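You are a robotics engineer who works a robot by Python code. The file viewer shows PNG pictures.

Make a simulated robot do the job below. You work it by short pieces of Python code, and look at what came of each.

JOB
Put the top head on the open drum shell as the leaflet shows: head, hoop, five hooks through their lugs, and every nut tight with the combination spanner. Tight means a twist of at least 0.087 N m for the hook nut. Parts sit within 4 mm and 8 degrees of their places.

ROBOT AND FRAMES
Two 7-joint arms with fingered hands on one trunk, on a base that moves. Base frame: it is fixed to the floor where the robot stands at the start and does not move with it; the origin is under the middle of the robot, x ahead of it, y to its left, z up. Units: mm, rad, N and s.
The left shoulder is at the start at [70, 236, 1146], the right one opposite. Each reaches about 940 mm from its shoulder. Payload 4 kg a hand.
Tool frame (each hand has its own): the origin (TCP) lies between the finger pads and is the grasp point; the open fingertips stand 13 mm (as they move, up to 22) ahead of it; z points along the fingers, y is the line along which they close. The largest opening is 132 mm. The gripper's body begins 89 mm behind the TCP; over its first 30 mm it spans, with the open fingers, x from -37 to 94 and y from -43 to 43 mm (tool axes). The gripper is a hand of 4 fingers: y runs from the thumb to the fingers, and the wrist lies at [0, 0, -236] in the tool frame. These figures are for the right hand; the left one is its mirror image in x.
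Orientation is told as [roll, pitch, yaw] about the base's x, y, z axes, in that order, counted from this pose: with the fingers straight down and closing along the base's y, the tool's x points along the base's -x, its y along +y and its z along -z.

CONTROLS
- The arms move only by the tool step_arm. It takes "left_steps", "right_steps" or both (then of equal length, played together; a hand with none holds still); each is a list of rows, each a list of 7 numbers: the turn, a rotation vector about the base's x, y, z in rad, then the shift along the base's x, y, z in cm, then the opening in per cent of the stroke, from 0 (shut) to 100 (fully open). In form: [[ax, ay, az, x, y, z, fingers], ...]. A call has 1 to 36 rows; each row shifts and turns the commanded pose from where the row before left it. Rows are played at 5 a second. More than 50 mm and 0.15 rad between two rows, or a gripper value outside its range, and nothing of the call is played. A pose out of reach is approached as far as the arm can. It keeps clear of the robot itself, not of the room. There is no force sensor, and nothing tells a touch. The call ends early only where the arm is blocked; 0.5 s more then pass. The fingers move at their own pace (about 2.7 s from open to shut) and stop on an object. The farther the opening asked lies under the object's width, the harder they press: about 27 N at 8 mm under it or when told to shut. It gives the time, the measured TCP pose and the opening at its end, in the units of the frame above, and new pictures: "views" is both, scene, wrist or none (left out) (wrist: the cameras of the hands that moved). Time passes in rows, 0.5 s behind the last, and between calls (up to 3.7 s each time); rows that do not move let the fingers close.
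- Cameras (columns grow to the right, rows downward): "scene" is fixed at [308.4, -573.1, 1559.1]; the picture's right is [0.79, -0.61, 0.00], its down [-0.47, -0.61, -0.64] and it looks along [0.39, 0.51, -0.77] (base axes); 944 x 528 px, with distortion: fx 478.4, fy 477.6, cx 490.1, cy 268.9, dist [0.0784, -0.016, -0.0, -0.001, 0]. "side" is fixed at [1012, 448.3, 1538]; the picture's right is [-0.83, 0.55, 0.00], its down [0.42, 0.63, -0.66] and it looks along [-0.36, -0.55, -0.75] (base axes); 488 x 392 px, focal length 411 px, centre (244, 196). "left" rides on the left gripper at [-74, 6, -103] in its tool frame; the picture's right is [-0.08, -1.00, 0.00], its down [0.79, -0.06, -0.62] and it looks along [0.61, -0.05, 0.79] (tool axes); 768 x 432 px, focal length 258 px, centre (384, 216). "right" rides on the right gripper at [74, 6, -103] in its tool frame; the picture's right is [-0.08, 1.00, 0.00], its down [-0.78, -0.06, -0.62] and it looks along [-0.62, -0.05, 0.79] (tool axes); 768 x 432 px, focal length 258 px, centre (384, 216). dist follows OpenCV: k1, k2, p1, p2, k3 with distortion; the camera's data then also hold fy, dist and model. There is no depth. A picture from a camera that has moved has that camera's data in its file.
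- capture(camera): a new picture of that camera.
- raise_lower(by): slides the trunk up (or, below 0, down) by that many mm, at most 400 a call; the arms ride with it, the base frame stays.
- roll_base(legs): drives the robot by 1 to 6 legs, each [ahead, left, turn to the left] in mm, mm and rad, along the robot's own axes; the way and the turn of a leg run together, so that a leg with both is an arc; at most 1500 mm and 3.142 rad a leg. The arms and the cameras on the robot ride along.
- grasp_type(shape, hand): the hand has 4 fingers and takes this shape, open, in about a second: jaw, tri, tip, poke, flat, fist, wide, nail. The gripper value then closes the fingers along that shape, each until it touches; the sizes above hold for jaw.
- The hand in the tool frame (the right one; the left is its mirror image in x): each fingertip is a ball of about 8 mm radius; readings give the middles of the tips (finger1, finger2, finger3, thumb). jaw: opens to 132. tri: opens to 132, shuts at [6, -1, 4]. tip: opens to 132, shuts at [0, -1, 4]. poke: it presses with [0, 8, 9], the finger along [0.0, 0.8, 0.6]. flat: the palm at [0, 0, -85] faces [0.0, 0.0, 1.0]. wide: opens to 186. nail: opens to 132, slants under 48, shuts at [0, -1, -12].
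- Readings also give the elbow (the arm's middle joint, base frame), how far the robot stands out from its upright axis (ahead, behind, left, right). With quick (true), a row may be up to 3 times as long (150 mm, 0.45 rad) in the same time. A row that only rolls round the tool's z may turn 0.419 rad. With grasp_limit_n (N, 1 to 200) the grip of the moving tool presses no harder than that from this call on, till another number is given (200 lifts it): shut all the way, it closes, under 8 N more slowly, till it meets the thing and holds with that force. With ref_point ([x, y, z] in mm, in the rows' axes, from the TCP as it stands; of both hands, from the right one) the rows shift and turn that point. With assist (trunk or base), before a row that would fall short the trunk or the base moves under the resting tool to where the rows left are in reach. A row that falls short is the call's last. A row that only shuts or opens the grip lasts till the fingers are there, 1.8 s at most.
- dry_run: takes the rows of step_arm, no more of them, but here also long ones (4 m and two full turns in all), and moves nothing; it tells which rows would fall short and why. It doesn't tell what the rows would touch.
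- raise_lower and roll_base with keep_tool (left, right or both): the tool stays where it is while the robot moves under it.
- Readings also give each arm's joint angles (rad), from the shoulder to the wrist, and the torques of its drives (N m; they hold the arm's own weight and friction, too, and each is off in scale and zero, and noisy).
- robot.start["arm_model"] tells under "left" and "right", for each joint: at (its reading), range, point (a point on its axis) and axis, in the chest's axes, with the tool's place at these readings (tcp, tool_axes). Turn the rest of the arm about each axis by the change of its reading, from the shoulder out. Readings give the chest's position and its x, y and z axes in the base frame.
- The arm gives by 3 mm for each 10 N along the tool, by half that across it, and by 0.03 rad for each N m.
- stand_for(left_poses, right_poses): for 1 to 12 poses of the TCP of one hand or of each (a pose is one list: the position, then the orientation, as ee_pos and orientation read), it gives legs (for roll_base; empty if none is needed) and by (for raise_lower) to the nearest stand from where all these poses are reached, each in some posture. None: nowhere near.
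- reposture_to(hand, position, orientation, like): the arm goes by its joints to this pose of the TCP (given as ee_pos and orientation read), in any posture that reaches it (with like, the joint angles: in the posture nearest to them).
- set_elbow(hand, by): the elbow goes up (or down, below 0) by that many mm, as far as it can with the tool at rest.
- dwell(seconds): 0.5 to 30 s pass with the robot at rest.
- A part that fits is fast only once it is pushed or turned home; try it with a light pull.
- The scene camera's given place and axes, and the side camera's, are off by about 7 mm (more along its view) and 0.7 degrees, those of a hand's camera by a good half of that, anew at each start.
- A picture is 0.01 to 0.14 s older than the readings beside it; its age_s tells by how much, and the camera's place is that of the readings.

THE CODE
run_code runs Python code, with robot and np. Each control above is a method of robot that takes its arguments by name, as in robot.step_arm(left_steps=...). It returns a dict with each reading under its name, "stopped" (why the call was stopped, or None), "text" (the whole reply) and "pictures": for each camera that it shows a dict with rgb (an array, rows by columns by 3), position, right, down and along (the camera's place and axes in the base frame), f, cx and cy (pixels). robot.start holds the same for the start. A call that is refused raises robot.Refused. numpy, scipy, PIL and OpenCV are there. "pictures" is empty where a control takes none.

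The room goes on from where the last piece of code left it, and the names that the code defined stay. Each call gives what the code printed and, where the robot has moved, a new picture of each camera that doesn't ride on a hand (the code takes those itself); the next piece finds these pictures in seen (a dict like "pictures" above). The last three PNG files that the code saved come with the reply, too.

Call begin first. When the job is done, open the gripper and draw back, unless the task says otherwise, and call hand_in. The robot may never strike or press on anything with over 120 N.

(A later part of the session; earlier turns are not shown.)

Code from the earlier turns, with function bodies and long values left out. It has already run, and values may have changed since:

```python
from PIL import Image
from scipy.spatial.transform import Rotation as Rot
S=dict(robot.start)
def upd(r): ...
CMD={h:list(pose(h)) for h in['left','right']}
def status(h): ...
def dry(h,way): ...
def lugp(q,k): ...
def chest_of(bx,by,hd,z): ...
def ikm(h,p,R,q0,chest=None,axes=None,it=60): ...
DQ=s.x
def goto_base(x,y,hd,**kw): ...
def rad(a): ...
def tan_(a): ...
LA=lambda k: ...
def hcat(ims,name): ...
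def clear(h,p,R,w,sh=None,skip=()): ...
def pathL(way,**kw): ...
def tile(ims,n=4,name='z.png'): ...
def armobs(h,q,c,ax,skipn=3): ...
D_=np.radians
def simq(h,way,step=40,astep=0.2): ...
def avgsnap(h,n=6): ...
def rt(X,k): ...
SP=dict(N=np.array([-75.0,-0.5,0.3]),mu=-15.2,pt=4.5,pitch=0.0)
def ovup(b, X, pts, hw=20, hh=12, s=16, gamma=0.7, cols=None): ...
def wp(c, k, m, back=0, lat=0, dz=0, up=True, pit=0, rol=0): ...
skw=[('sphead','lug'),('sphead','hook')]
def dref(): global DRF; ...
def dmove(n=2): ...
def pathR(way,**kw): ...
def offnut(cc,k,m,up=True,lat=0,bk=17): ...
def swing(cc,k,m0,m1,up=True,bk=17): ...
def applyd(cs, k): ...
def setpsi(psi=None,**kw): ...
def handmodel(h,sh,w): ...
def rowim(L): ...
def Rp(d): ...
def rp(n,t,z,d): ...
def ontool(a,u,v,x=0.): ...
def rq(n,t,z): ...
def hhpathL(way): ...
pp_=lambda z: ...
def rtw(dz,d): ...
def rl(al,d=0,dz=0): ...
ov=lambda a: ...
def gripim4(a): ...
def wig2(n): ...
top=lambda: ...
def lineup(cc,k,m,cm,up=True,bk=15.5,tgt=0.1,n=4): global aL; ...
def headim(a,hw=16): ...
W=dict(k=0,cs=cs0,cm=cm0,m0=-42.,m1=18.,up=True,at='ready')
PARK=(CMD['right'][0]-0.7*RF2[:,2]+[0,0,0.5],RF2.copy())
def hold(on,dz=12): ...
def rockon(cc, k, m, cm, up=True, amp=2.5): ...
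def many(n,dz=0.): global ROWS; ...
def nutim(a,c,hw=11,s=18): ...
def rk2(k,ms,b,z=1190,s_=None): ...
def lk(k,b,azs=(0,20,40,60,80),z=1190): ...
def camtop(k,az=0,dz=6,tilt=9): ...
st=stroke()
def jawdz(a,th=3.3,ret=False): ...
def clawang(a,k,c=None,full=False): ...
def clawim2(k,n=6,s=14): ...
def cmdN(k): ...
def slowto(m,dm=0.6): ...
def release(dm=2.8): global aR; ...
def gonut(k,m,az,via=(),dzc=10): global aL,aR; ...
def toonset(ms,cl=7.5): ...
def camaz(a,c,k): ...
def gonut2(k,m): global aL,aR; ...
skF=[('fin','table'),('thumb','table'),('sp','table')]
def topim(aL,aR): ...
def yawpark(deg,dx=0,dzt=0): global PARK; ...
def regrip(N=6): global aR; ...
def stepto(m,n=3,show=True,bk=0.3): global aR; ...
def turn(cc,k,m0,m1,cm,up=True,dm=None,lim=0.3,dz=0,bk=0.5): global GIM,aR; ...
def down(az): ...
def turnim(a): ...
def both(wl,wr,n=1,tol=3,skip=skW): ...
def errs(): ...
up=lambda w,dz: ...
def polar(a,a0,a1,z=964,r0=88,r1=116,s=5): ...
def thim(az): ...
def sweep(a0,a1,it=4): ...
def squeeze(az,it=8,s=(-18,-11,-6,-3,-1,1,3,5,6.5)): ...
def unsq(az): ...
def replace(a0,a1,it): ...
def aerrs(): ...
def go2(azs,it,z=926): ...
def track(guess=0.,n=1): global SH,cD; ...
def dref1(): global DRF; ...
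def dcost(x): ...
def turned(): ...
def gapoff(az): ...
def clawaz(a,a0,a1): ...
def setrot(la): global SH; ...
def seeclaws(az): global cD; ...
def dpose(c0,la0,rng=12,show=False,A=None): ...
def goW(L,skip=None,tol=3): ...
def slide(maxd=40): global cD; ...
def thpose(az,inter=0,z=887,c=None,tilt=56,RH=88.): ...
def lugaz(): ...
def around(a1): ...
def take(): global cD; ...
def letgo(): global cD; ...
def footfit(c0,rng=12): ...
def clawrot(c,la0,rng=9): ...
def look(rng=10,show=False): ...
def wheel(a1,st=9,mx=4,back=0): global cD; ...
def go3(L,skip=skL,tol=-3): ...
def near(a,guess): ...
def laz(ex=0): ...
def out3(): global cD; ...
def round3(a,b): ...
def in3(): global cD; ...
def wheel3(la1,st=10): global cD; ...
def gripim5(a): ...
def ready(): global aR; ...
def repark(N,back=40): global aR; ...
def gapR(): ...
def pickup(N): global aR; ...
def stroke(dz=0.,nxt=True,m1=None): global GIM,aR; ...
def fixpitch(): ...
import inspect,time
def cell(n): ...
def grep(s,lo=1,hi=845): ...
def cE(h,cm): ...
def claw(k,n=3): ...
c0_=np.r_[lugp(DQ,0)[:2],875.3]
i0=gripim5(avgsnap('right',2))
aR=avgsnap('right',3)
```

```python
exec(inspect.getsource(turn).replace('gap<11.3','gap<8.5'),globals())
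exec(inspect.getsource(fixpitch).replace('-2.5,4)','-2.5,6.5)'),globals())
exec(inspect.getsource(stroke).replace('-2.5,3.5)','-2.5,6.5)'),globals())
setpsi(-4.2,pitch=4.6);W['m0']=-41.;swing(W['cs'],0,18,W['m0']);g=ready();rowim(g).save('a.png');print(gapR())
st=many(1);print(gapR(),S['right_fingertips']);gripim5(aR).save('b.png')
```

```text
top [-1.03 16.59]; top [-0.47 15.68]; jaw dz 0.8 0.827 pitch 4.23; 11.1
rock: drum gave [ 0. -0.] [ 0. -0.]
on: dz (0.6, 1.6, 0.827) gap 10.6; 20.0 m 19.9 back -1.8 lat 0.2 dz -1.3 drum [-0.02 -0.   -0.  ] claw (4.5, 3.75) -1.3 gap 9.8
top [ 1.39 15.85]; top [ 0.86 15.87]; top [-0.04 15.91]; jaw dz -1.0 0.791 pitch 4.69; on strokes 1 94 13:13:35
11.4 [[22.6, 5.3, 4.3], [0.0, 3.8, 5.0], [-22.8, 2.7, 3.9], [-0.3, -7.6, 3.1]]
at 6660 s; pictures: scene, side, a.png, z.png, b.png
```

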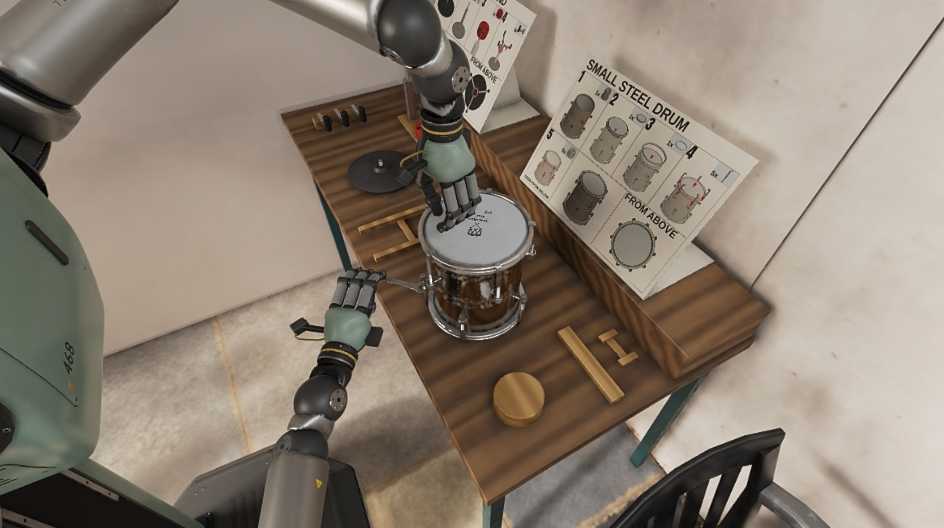

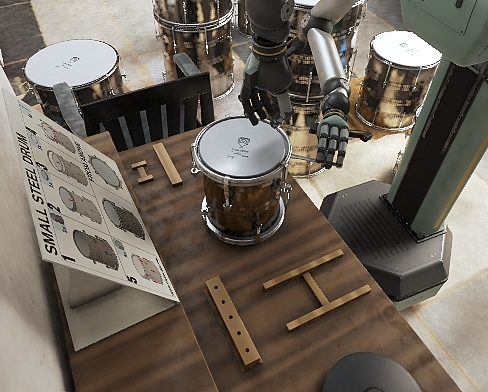

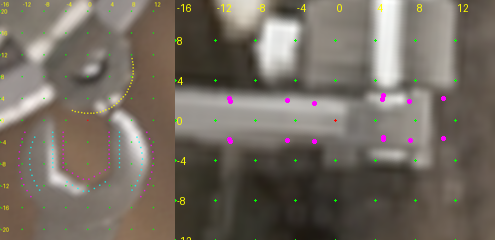

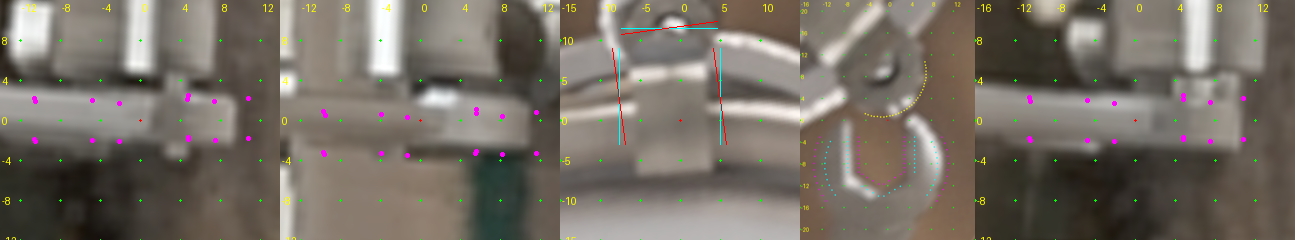

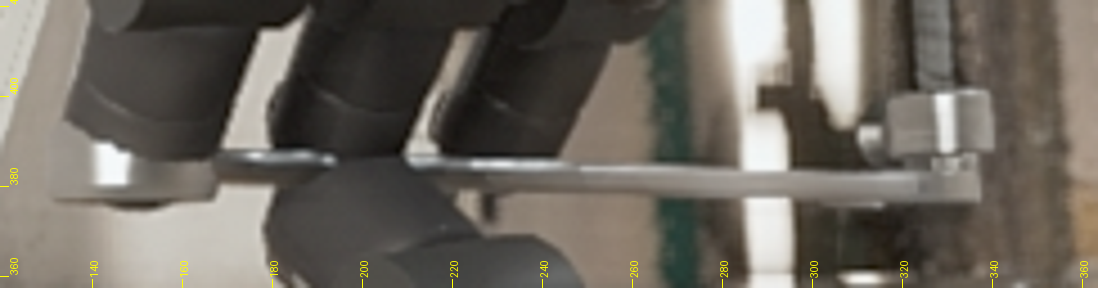

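```python
st=many(3);print(gapR(),S['right_fingertips']);gripim5(aR).save('b.png')
```

```text
rock: drum gave [-0. -0.] [ 0. -0.]
on: dz (2.2, 1.6, 0.806) gap 10.4; 20.0 m 19.4 back -0.3 lat 0.0 dz 0.5 drum [ 0.58 -0.46  0.43] claw (5.75, 4.25) -2.9 gap 10.6
drum had moved [ 0.49 -0.44  0.46]; top [ 0.63 17.18]; jaw dz 2.8 0.766 pitch 3.4; rock: drum gave [0. 0.] [0.6 0.5]
on: dz (-0.8, 1.2, 0.89) gap 10.6; DRUM MOVES [(-10, [-0.01, 0.01, 0.0]), (0, [0.02, -0.04, 0.02]), (10, [0.2, -0.67, 0.71]), (12, [0.53, -0.38, 0.52])]
12.5 m 12.1 back -1.2 lat 0.2 dz 0.3 drum [ 0.74 -1.09  1.26] claw (6.75, 4.25) -5.7 gap 9.6
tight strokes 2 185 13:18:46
9.6 [[22.8, 4.6, 4.7], [0.1, 3.4, 5.3], [-22.7, 3.1, 5.2], [0.1, -6.2, 2.7]]
at 6692 s; pictures: scene, side, z.png, b.png
```

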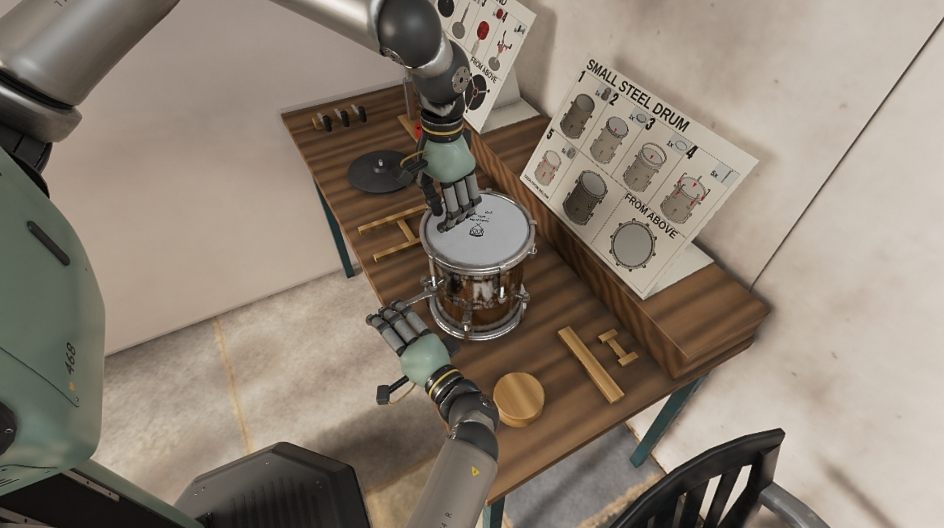

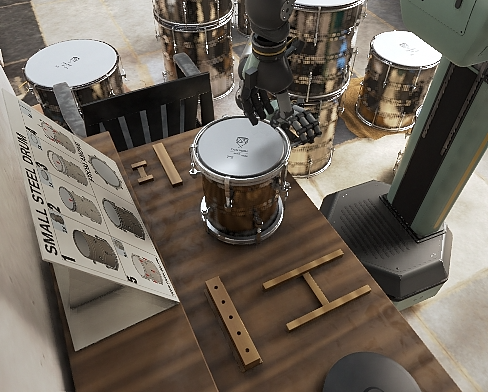

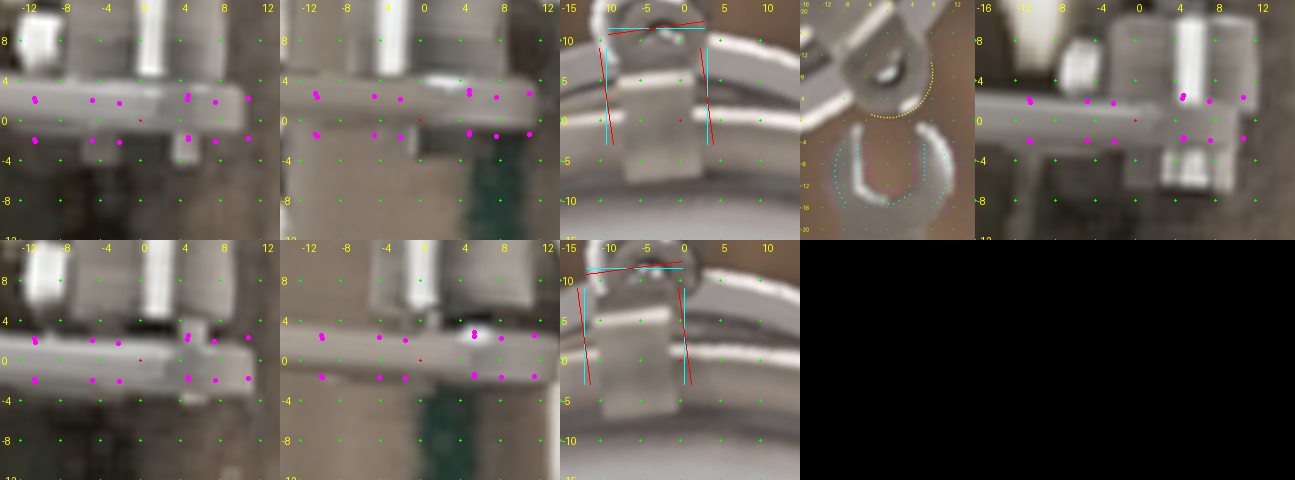

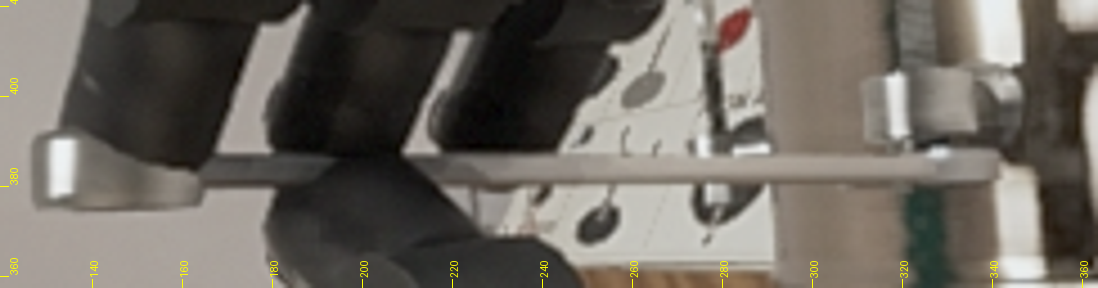

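```python
def recentre():
    k=W['k'];dmove(1);x=DRF['x'].copy();c_old=W['cs'].copy();A=LA(k)+D_(W['m']);W['cs'],W['cm']=applyd([W['cs'],W['cm']],k)
    u=(W['cs']-c_old)@tan_(A);dm_=np.degrees(u/124+x[2]/100);W['m']-=dm_;return np.round(np.r_[x[:2],np.degrees(x[2]/100)],2),dm_
def follow(n,dm=3.,mmax=32,nstuck=3):
    global aR
    k=W['k'];recentre();R_=[];c=0
    for i in range(n):
        if W['m']+dm>mmax:print('end of window');break
        m0=W['m'];pathR([wp(W['cs'],k,m0+dm*f,0.3) for f in(0,0.5,1)],step=10,astep=0.09,quiet=True,skip=skw,tol=2,hh=6);W['m']=m0+dm
        d,l=recentre();R_.append(dm-l);print('m',round(W['m'],1),'drum',d,'nut turned',round(dm-l,1),'gap',gapR())
        c=c+1 if dm-l<0.42*dm else 0
        if c>=nstuck:break
    aR=avgsnap('right',2);t,x,ci=clawim2(k,4,8);print('claw',t,x);tile([gripim5(aR),rowim([headim(aR),ci])],1,'a.png');return c>=nstuck
print(follow(8))
```

```text
m 9.6 drum [-0.01  0.01  0.  ] nut turned 3.0 gap 9.6
m 11.5 drum [-0.01 -0.53  0.5 ] nut turned 1.9 gap 9.6
m 13.0 drum [ 0.21 -0.61  0.68] nut turned 1.5 gap 9.6
m 13.8 drum [ 0.49 -0.84  0.99] nut turned 0.8 gap 9.6
m 15.2 drum [ 0.37 -0.68  0.68] nut turned 1.4 gap 9.6
m 16.6 drum [ 0.23 -0.74  0.69] nut turned 1.4 gap 9.6
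m 17.3 drum [ 0.57 -0.83  1.  ] nut turned 0.7 gap 9.6
m 17.6 drum [ 1.34 -0.87  1.15] nut turned 0.3 gap 9.6
claw (11.0, 7.75) -5.9
False
at 6700 s; pictures: scene, side, a.png
```

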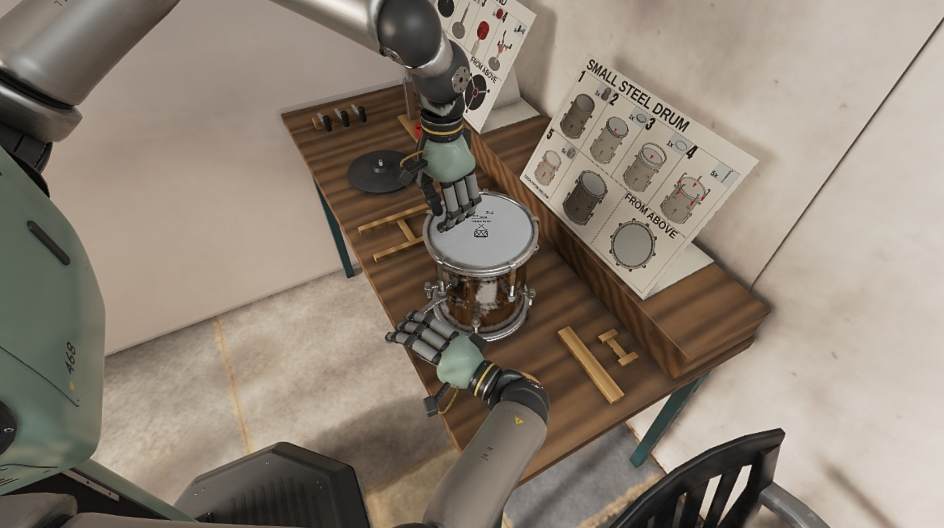

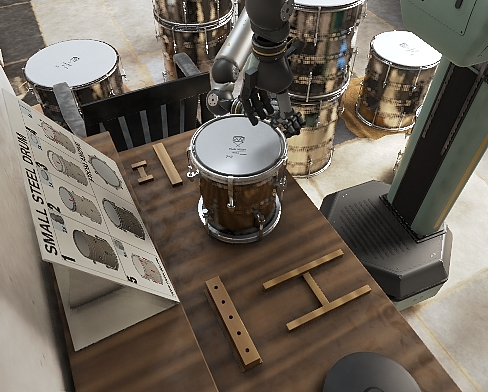

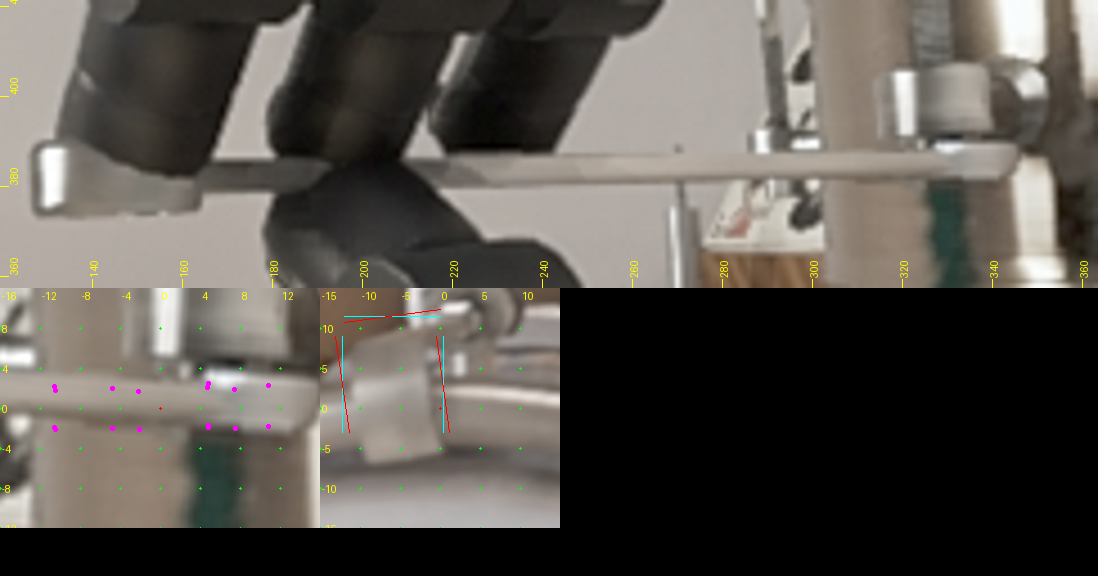

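```python
k=0;z_=W['cs'][2];setpsi(-7.0);A=LA(0)+D_(W['m']-2.8);W['m']-=2.8;W['cs']=np.r_[(CMD['right'][0]+CMD['right'][1]@SP['N']-0.3*rad(A))[:2],z_];p_,R_=wp(W['cs'],0,W['m'],0.3);print(np.round(p_-CMD['right'][0],1),np.round(np.degrees(Rot.from_matrix(R_@CMD['right'][1].T).as_rotvec()),1),rt(W['cs'],0))
pathL([camtop(0,10,dz=20)],quiet=True);upd(robot.dwell(seconds=0.5));t,x,im0=clawim2(0,4);print(t,x,footfit(np.r_[DQ[:2],0]),DQ[:2])
ims=release(dm=2.5);rowim([im0]+ims).save('a.png');gripim5(aR).save('b.png')
```

```text
[-0.7  2.7  0. ] [-0.   0.  -1.6] [ -2.4   4.8 875.3]
hand-hand (123.4, 'fintip', 'fin')
(9.0, 10.5) -5.8 (array([669.185, -93.371,   0.   ]), [[669.4, -93.3], [668.8, -93.6]]) [669.124 -90.69 ]
2.3 0.0; 4.5 0.0; 7 0.0; 10 0.0; 15.5 0.0; released True m 12.3 claw (7.25, 7.0) -5.6 [0.1, -6.2, 2.7]
at 6707 s; pictures: scene, side, a.png, b.png
```

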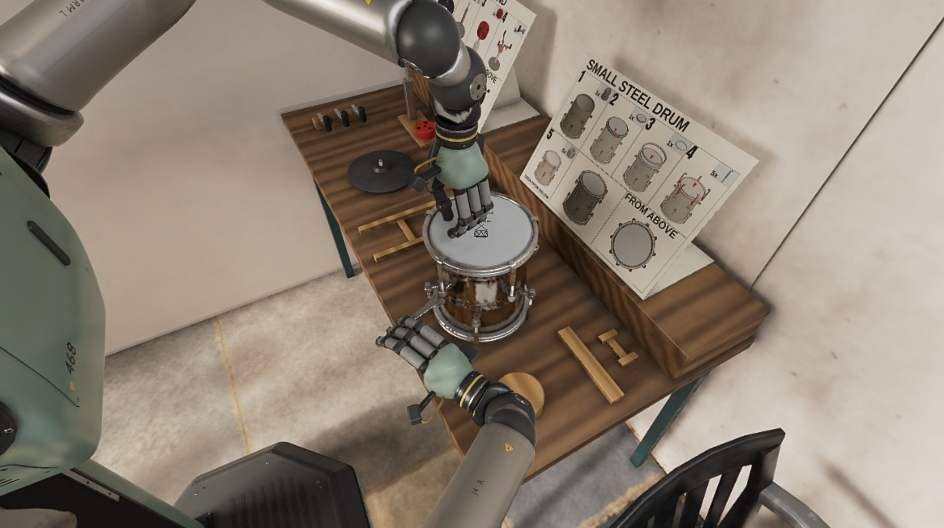

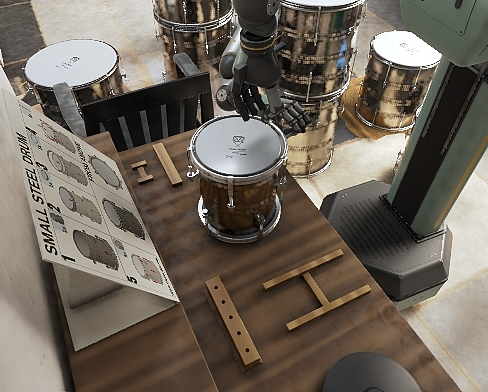

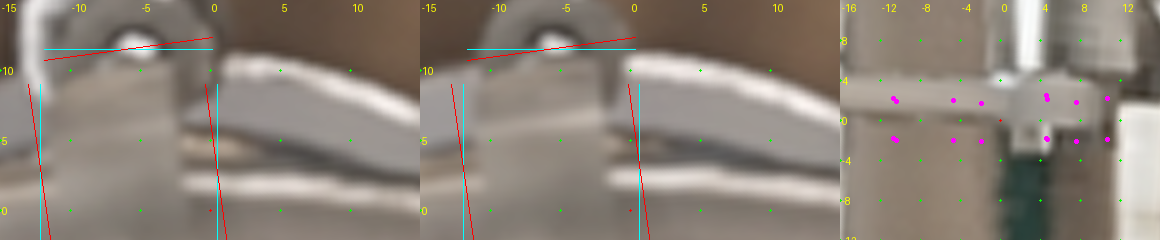

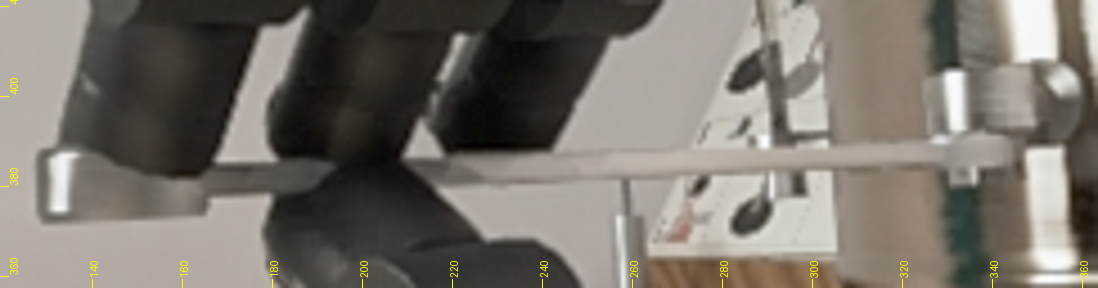

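```python
DQ[:2]=[669.2,-93.3];DQ[4]+=D_(0.9);dref();t,x,im=clawim2(0,4);print(t,x,np.degrees(LA(0)))
ims=repark(6);yawpark(-3.6,0)
pathR([(PARK[0]+[0,0,1.3],PARK[1],7)],step=3,astep=0.03,quiet=True,skip=skF,tol=0,hh=5);aR=avgsnap('right',2);tile(ims+[gripim5(aR)],1,'a.png');im.save('b.png')
```

```text
(6.25, 6.0) -1.9 192.01954089375639
[[23.0, 13.4, 5.4], [0.2, 13.0, 3.5], [-23.1, 12.6, 4.8], [0.2, -14.2, 4.5]]
at 6716 s; pictures: scene, side, a.png, b.png
```

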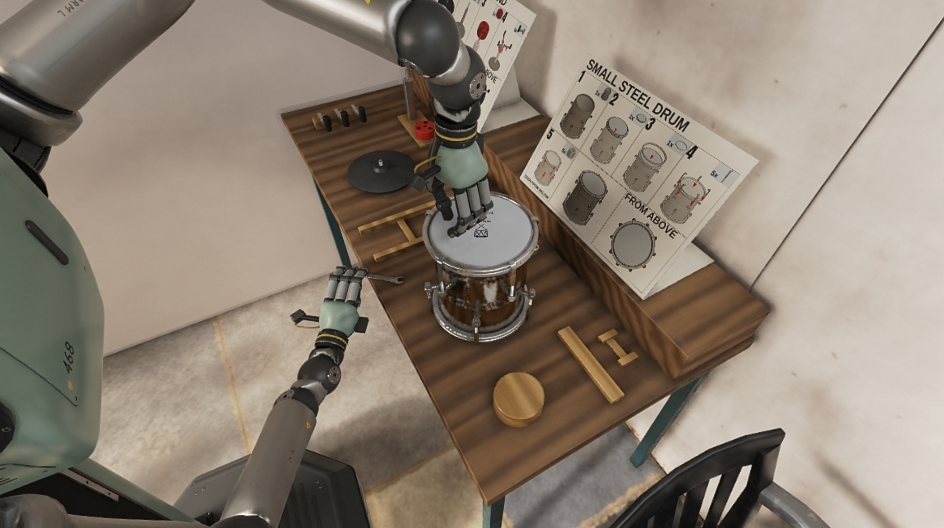

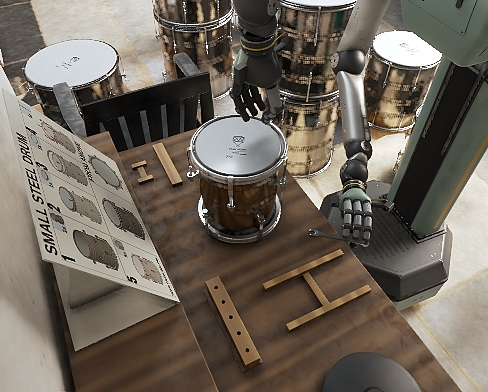

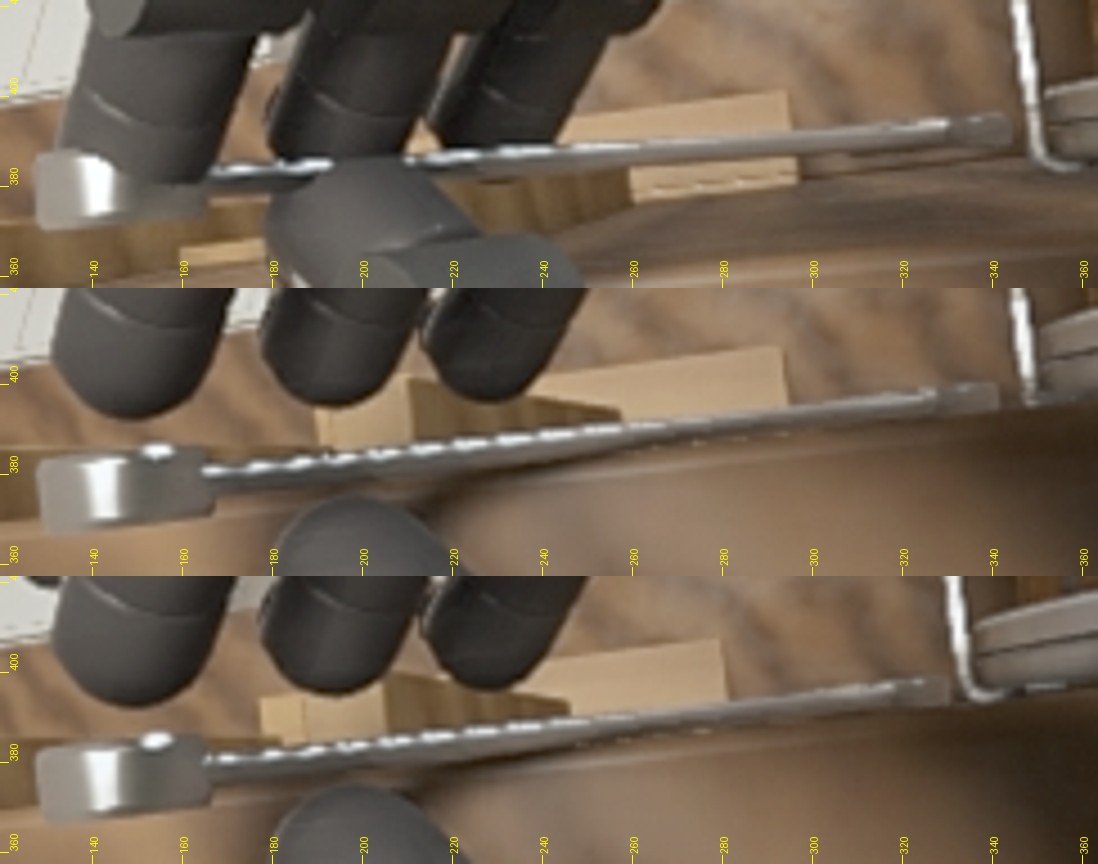

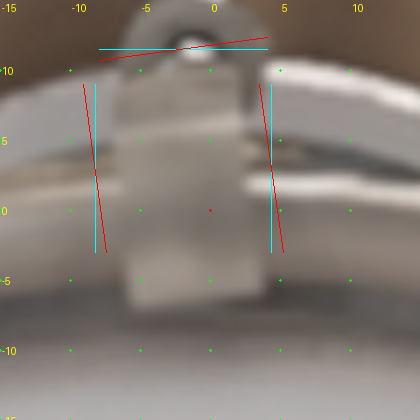

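```python
yawpark(0.4,1.3);pathR([(PARK[0]+[0,0,1.3],PARK[1],7)],step=3,quiet=True,skip=skF,tol=0,hh=5);i0=gripim5(avgsnap('right',2))
i1=pickup(6);setpsi(-3.2,pitch=0.45);tile([i0,i1],1,'a.png');PARKB=list(S['robot x, y, heading']);print(PARKB,S['chest position'])
c1_=np.r_[lugp(DQ,1)[:2],875.3];print(c1_,np.degrees(LA(1)))
for m in(-95,-91,-87,-80,-40,-34,-30,-26,-22):print(m,[clear('right',*wp(c1_,1,m,b),0,skip=skw) for b in(0,17)])
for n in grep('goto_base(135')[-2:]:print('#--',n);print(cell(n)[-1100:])
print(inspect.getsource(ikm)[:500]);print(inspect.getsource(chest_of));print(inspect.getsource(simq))
```

```text
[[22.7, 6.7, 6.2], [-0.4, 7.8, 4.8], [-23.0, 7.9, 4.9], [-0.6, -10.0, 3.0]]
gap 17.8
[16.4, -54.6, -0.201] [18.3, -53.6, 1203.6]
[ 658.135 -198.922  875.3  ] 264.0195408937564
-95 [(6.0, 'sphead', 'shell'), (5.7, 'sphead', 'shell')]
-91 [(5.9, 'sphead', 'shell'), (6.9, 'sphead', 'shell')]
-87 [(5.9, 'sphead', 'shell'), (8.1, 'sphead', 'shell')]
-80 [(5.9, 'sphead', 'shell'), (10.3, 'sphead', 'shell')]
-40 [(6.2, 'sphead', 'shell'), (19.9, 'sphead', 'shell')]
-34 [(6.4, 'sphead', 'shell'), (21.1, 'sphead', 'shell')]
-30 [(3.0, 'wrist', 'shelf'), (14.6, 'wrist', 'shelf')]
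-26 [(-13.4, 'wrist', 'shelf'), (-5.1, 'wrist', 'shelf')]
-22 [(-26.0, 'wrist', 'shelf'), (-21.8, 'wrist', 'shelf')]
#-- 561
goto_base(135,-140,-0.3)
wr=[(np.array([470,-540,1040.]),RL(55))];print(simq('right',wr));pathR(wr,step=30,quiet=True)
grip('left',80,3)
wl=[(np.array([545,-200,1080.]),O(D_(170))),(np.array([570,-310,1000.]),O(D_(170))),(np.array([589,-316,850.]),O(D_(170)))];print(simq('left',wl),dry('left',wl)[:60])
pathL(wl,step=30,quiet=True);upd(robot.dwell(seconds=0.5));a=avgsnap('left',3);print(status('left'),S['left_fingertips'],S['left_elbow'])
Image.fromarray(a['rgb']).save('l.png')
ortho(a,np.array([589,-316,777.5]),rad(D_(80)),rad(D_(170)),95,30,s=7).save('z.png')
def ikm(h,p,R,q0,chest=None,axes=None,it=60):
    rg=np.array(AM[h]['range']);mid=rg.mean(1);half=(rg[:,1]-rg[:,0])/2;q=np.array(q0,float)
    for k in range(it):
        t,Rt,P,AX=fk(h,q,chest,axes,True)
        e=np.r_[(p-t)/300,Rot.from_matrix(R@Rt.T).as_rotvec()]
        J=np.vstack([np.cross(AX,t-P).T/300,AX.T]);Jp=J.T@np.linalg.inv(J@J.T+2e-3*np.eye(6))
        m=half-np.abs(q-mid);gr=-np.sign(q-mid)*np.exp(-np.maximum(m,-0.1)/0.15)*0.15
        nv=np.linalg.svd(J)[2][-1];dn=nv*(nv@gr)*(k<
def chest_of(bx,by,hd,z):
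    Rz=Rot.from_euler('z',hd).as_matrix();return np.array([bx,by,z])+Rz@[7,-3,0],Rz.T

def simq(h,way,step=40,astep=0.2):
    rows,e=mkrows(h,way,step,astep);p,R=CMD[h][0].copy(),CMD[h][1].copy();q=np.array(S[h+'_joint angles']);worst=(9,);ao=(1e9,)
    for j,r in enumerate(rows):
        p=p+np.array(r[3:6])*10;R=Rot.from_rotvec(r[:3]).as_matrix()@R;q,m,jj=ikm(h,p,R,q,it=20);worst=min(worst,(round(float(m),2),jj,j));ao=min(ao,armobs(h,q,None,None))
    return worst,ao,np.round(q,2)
at 6720 s; pictures: scene, side, a.png
```

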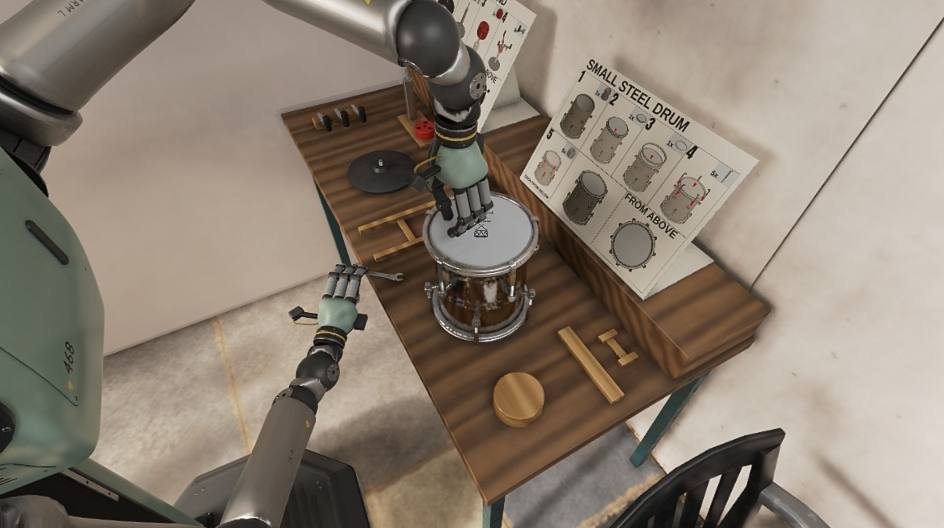

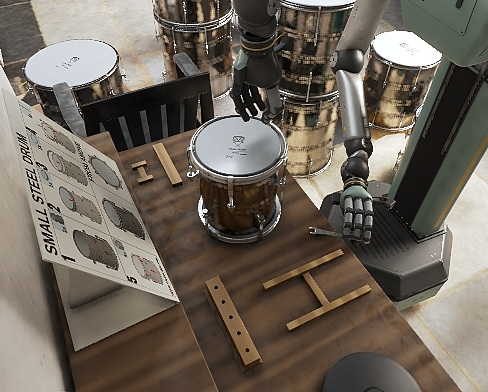

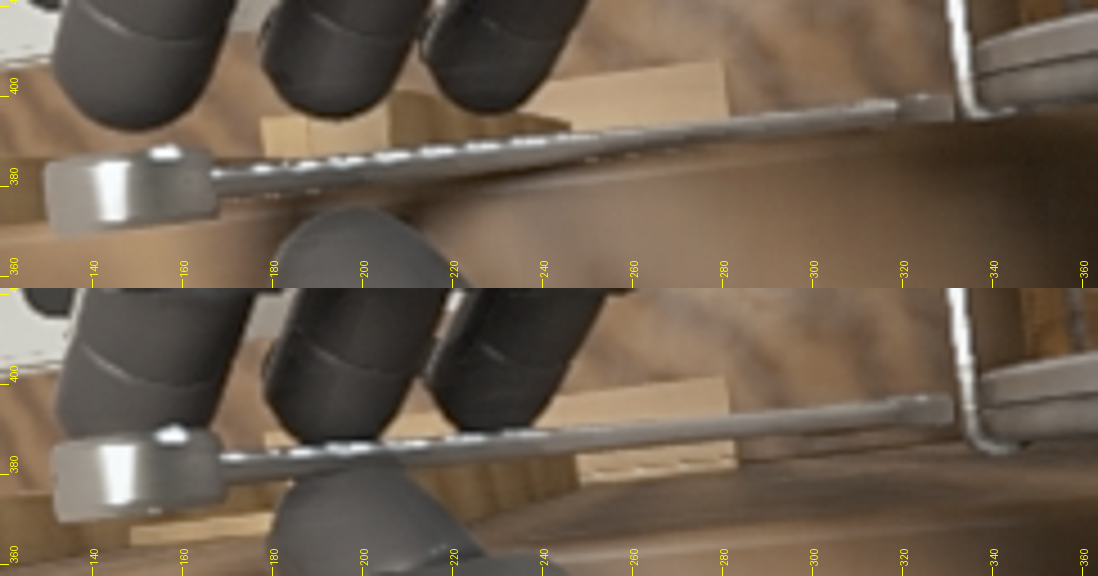

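```python
setpsi(-2.7,pitch=0.45)
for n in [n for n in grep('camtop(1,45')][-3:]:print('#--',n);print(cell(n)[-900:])
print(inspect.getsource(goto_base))
for b in[(135,-125,-0.03),(150,-160,-0.03),(165,-140,0.0),(165,-170,-0.14),(150,-200,0.05),(170,-120,-0.14)]:
    c,ax=chest_of(*b,1203);q=np.array(S['right_joint angles']);o=[]
    for m,bk in((-60,110),(-60,30),(-34,0),(-36,17),(-60,0),(-95,0),(-95,17)):
        q,mg,j=ikm('right',*wp(c1_,1,m,bk),q,c,ax,it=50);o.append((round(float(mg),2),j,armobs('right',q,c,ax)[:2]))
    ql,ml,jl=ikm('left',*camtop(1,45,dz=10),np.array(S['left_joint angles']),c,ax,it=60);print(b,o,round(ml,2))
```

```text
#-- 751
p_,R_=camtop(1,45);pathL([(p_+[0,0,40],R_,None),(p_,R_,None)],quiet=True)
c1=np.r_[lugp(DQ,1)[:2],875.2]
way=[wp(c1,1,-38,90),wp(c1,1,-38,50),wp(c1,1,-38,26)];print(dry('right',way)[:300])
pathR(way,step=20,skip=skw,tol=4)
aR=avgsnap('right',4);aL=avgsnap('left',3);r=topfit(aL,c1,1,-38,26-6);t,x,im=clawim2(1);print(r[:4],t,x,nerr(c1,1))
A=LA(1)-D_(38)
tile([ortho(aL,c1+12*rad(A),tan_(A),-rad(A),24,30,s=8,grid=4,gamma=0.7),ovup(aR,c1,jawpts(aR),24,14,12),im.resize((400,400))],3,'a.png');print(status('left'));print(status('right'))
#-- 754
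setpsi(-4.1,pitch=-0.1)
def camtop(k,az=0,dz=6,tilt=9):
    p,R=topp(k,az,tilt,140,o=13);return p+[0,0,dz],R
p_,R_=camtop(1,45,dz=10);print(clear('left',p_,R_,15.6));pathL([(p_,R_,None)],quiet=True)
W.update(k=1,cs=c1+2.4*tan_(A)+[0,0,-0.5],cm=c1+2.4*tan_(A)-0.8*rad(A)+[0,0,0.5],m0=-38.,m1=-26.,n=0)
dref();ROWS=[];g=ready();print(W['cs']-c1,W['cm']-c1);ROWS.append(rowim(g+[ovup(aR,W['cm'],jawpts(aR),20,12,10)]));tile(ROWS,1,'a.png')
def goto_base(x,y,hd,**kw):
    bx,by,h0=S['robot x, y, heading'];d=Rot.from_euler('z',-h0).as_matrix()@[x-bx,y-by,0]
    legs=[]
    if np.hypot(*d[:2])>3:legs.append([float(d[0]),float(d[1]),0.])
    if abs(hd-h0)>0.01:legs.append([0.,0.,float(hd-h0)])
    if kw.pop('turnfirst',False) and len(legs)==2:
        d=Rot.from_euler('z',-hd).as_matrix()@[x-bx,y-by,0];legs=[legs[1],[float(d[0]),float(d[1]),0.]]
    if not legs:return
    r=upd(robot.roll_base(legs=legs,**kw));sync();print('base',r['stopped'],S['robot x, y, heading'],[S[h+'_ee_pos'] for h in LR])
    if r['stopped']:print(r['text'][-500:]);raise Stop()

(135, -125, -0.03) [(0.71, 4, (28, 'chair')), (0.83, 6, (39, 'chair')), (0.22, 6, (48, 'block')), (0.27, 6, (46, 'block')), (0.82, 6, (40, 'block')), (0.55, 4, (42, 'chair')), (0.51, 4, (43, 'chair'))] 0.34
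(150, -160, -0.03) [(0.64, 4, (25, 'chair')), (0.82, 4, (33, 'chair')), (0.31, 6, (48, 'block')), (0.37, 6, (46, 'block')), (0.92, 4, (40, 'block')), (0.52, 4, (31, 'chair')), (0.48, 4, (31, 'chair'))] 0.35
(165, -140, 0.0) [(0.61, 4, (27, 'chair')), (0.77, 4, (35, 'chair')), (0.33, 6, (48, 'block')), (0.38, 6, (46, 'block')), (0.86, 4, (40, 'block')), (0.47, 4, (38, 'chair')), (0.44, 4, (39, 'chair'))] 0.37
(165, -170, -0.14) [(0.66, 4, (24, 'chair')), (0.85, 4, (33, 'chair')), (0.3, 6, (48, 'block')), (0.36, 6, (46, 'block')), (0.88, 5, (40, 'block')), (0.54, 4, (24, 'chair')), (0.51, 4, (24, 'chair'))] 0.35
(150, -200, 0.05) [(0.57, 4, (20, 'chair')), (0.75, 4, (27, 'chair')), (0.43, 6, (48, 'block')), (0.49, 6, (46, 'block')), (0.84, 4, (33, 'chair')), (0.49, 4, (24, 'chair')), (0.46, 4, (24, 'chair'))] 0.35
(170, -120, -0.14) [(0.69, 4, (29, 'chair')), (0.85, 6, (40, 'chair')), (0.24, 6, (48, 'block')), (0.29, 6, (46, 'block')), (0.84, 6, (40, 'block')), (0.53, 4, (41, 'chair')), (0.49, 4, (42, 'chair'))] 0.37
at 6720 s; pictures: none, as the robot has not moved
```

```python
w=[(PARK[0]+[-15,0,70],PARK[1]),(PARK[0]+[-70,-60,130],PARK[1]),wp(c1_,1,-85,135),wp(c1_,1,-75,80)];print(dry('right',w)[:60],simq('right',w))
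p_,R_=camtop(1,45,dz=10);wl=[(CMD['left'][0]+[0,0,25],CMD['left'][1]),(p_+[0,0,35],R_)];print(dry('left',wl)[:60],simq('left',wl))
assert dry('right',w).startswith('every') and dry('left',wl).startswith('every')
pathL(wl,quiet=True);pathR(w,step=25,quiet=True,skip=skw+skF,tol=4);print(gapR())
goto_base(150,-135,-0.02,keep_tool='both');print(status('right'));print(status('left'))
pathL([(p_,R_)],quiet=True)
pathR([wp(c1_,1,-63,50,0,-10),wp(c1_,1,-63,32,0,-10)],step=20,quiet=True,skip=skw,tol=4);aR=avgsnap('right',5);print(round(camaz(aR,c1_,1),1),gapR())
t,x,im=clawim2(1);print(t,x);tile([hcat([ovup(aR,c1_,np.zeros((0,3)),13,9,24),im],'b.png') or Image.open('b.png'),gripim5(aR)],1,'a.png')
```

```text
every row is in reach
right fingertips at the last pose, as  ((0.51, 2, 0), (46, 'chair', 13), array([ 0.88,  0.81, -1.45,  1.41, -0.29,  1.16,  0.72]))
left hand would fall short: row 2 (row 2: joint 3 at its end ((-0.28, 3, 4), (144, 'hoop', 24), array([ 2.02, -0.28, -2.85,  0.66, -0.57,  1.45,  2.39]))
Traceback (most recent call last):
  File "code867", line 3, in <module>
    assert dry('right',w).startswith('every') and dry('left',wl).startswith('every')
           ^^^^^^^^^^^^^^^^^^^^^^^^^^^^^^^^^^^^^^^^^^^^^^^^^^^^^^^^^^^^^^^^^^^^^^^^^
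AssertionError
at 6720 s; pictures: scene, side
```

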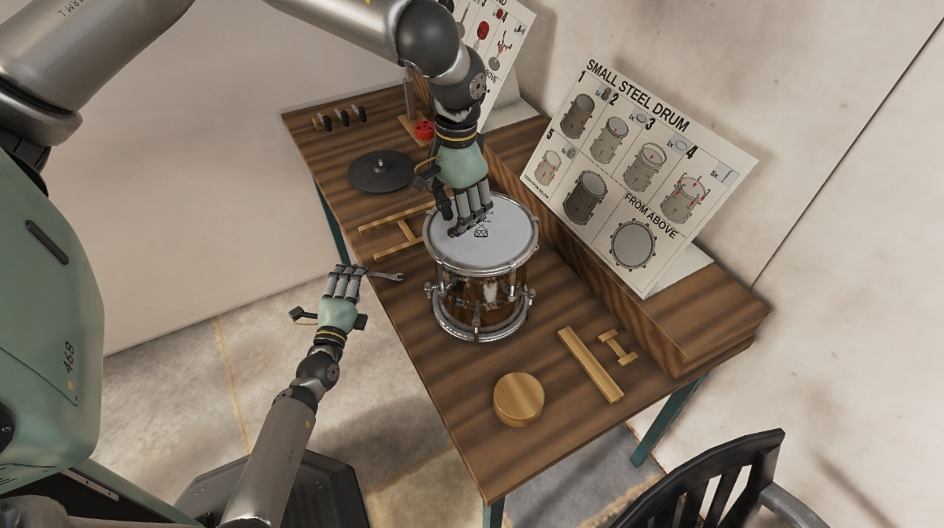

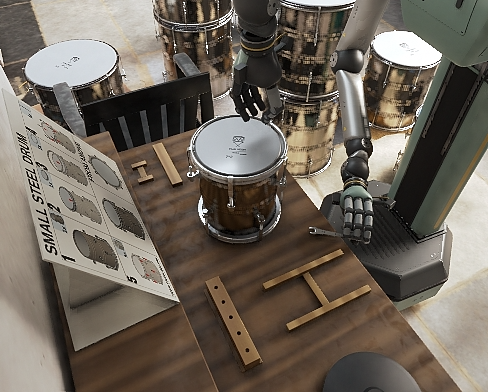

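```python
c,ax=chest_of(150,-135,-0.02,1203);pl=(CMD['left'][0]+[0,0,15],CMD['left'][1]);ql,ml,jl=ikm('left',*pl,np.array(S['left_joint angles']),c,ax,it=60);print(ml,jl);assert ml>0.1
pathL([pl],quiet=True);pathR(w,step=25,quiet=True,skip=skw+skF,tol=4);print(gapR())
goto_base(150,-135,-0.02,keep_tool='both');print(status('right'));print(status('left'))
wl=[(p_+[0,0,25],R_),(p_,R_)];d_=dry('left',wl);print(d_[:100],simq('left',wl));assert d_.startswith('every')
pathL(wl,quiet=True)
pathR([wp(c1_,1,-63,50,0,-10),wp(c1_,1,-63,32,0,-10)],step=20,quiet=True,skip=skw,tol=4);aR=avgsnap('right',5);print(round(camaz(aR,c1_,1),1),gapR())
t,x,im=clawim2(1);print(t,x);hcat([ovup(aR,c1_,np.zeros((0,3)),13,9,24),im],'b.png');gripim5(aR).save('a.png')
```

```text
0.3966515939664397 5
hand-hand (295.2, 'thumbtip', 'fin')
16.6
base None [147.8, -138.0, -0.024] [[615.3, -97.4, 1030.7], [477.3, -208.2, 878.3]]
right p=[ 477.3 -208.2  878.3] o=[ 1.649 -0.003 -0.034] w=0.0 err=[0. 0. 0.] aerr=[0. 0. 0.] q=[ 0.53  1.17 -1.45  2.01  0.01  0.79  0.65]
left p=[ 615.3  -97.4 1030.7] o=[-0.008 -0.069 -2.968] w=16.6 err=[0. 0. 0.] aerr=[0. 0. 0.] q=[ 2.24  0.3  -1.98  1.85 -1.2   0.62  1.72]
every row is in reach
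left fingertips at the last pose, as now bent (base frame): [[683.0, -185.0, 9 ((0.34, 5, 0), (109, 'shell', 24), array([ 2.16, -0.03, -2.2 ,  1.36, -1.09,  0.85,  2.18]))
hand-hand (149.7, 'fintip', 'sphead')
-405.3 16.6
(0.25, 1.5) -1.7
at 6735 s; pictures: scene, side, b.png, a.png
```

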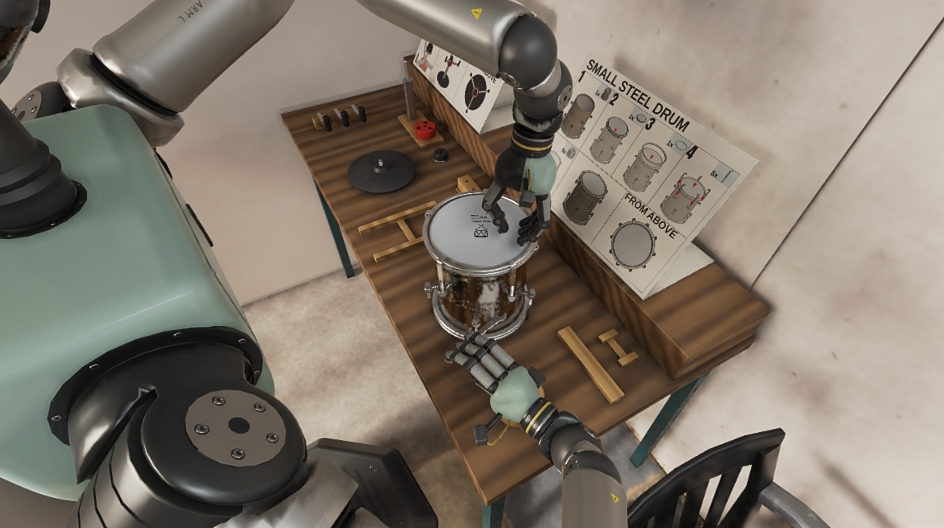

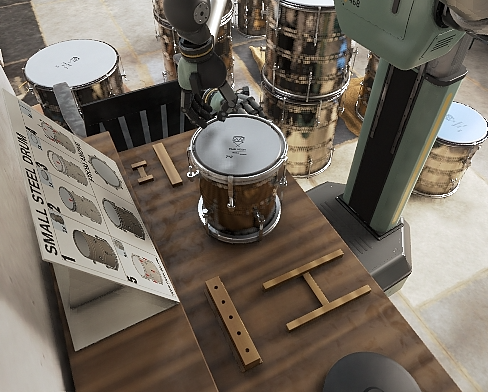

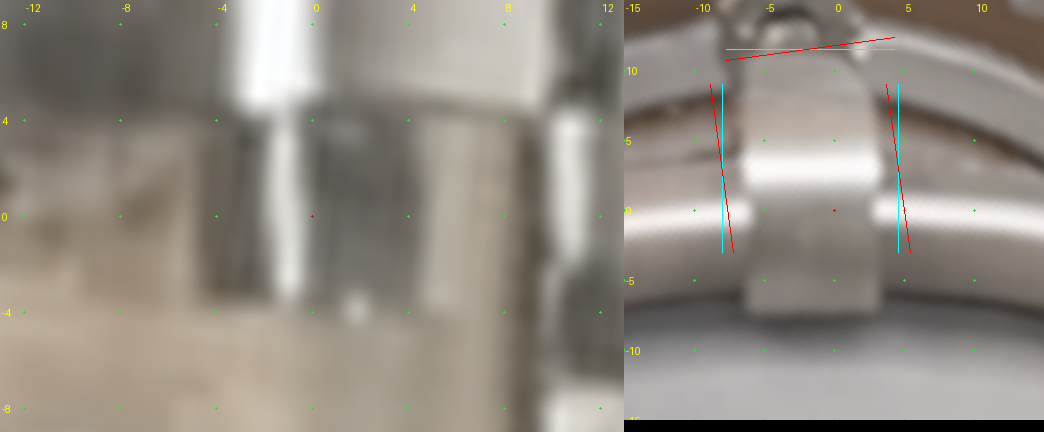

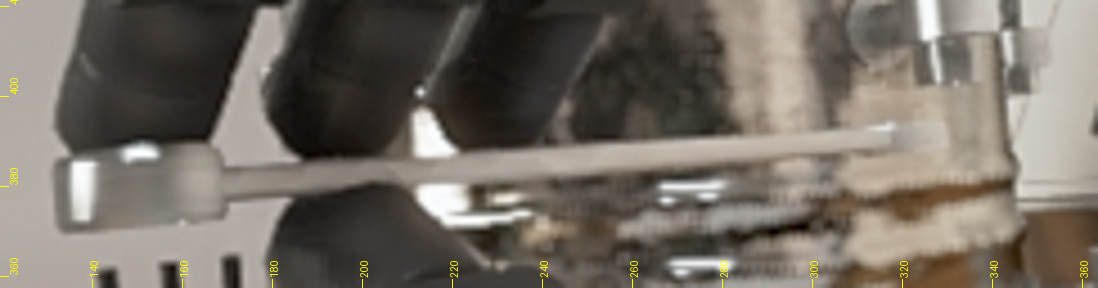

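```python
gonut2(1,-63.5);W['m1']=-34.;st=many(1);print(gapR(),S['right_fingertips']);gripim5(aR).save('b.png')
```

```text
(array([-2.47, 21.6 ]), array([ 1.6, -1.8]), np.float64(0.068), np.float64(0.083))
top [ 0.18 15.65]; jaw dz -1.0 1.114 pitch 0.91; claw (0.5, 1.25) -1.8 cs [ 2.4 -1.7  0. ]
rock: drum gave [ 0. -0.] [-0.  0.]
on: dz (-2.2, -0.2, 0.917) gap 13.9; -34.0 m -34.3 back -0.2 lat 0.7 dz -0.5 drum [0.03 0.04 0.03] claw (2.25, 3.0) -1.7 gap 13.9
top [-1.43 16.99]; bad top fit (np.float64(0.028), np.float64(0.08))
Traceback (most recent call last):
  File "code869", line 1, in <module>
    gonut2(1,-63.5);W['m1']=-34.;st=many(1);print(gapR(),S['right_fingertips']);gripim5(aR).save('b.png')
                                    ~~~~^^^
  File "code735", line 5, in many
    st=stroke(dz if i==0 else 0)
  File "code832", line 6, in ready
    W['cs'],W['cm'],i0=lineup(W['cs'],W['k'],W['m0'],W['cm'],W['up']);aR=avgsnap('right',2);fixpitch();W['at']='ready';return [i0.resize((175,240)),headim(aR)]
                       ~~~~~~^^^^^^^^^^^^^^^^^^^^^^^^^^^^^^^^^^^^^^^^
  File "code721", line 7, in lineup
    if r[2]<0.04 or r[3]<0.04 or np.abs(e).max()>5:r[4].save('x.png');print('bad top fit',r[2:4]);raise Stop()
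                                                                                                  ^^^^^^^^^^^^
Stop
at 6752 s; pictures: scene, side, a.png, x.png, z.png
```

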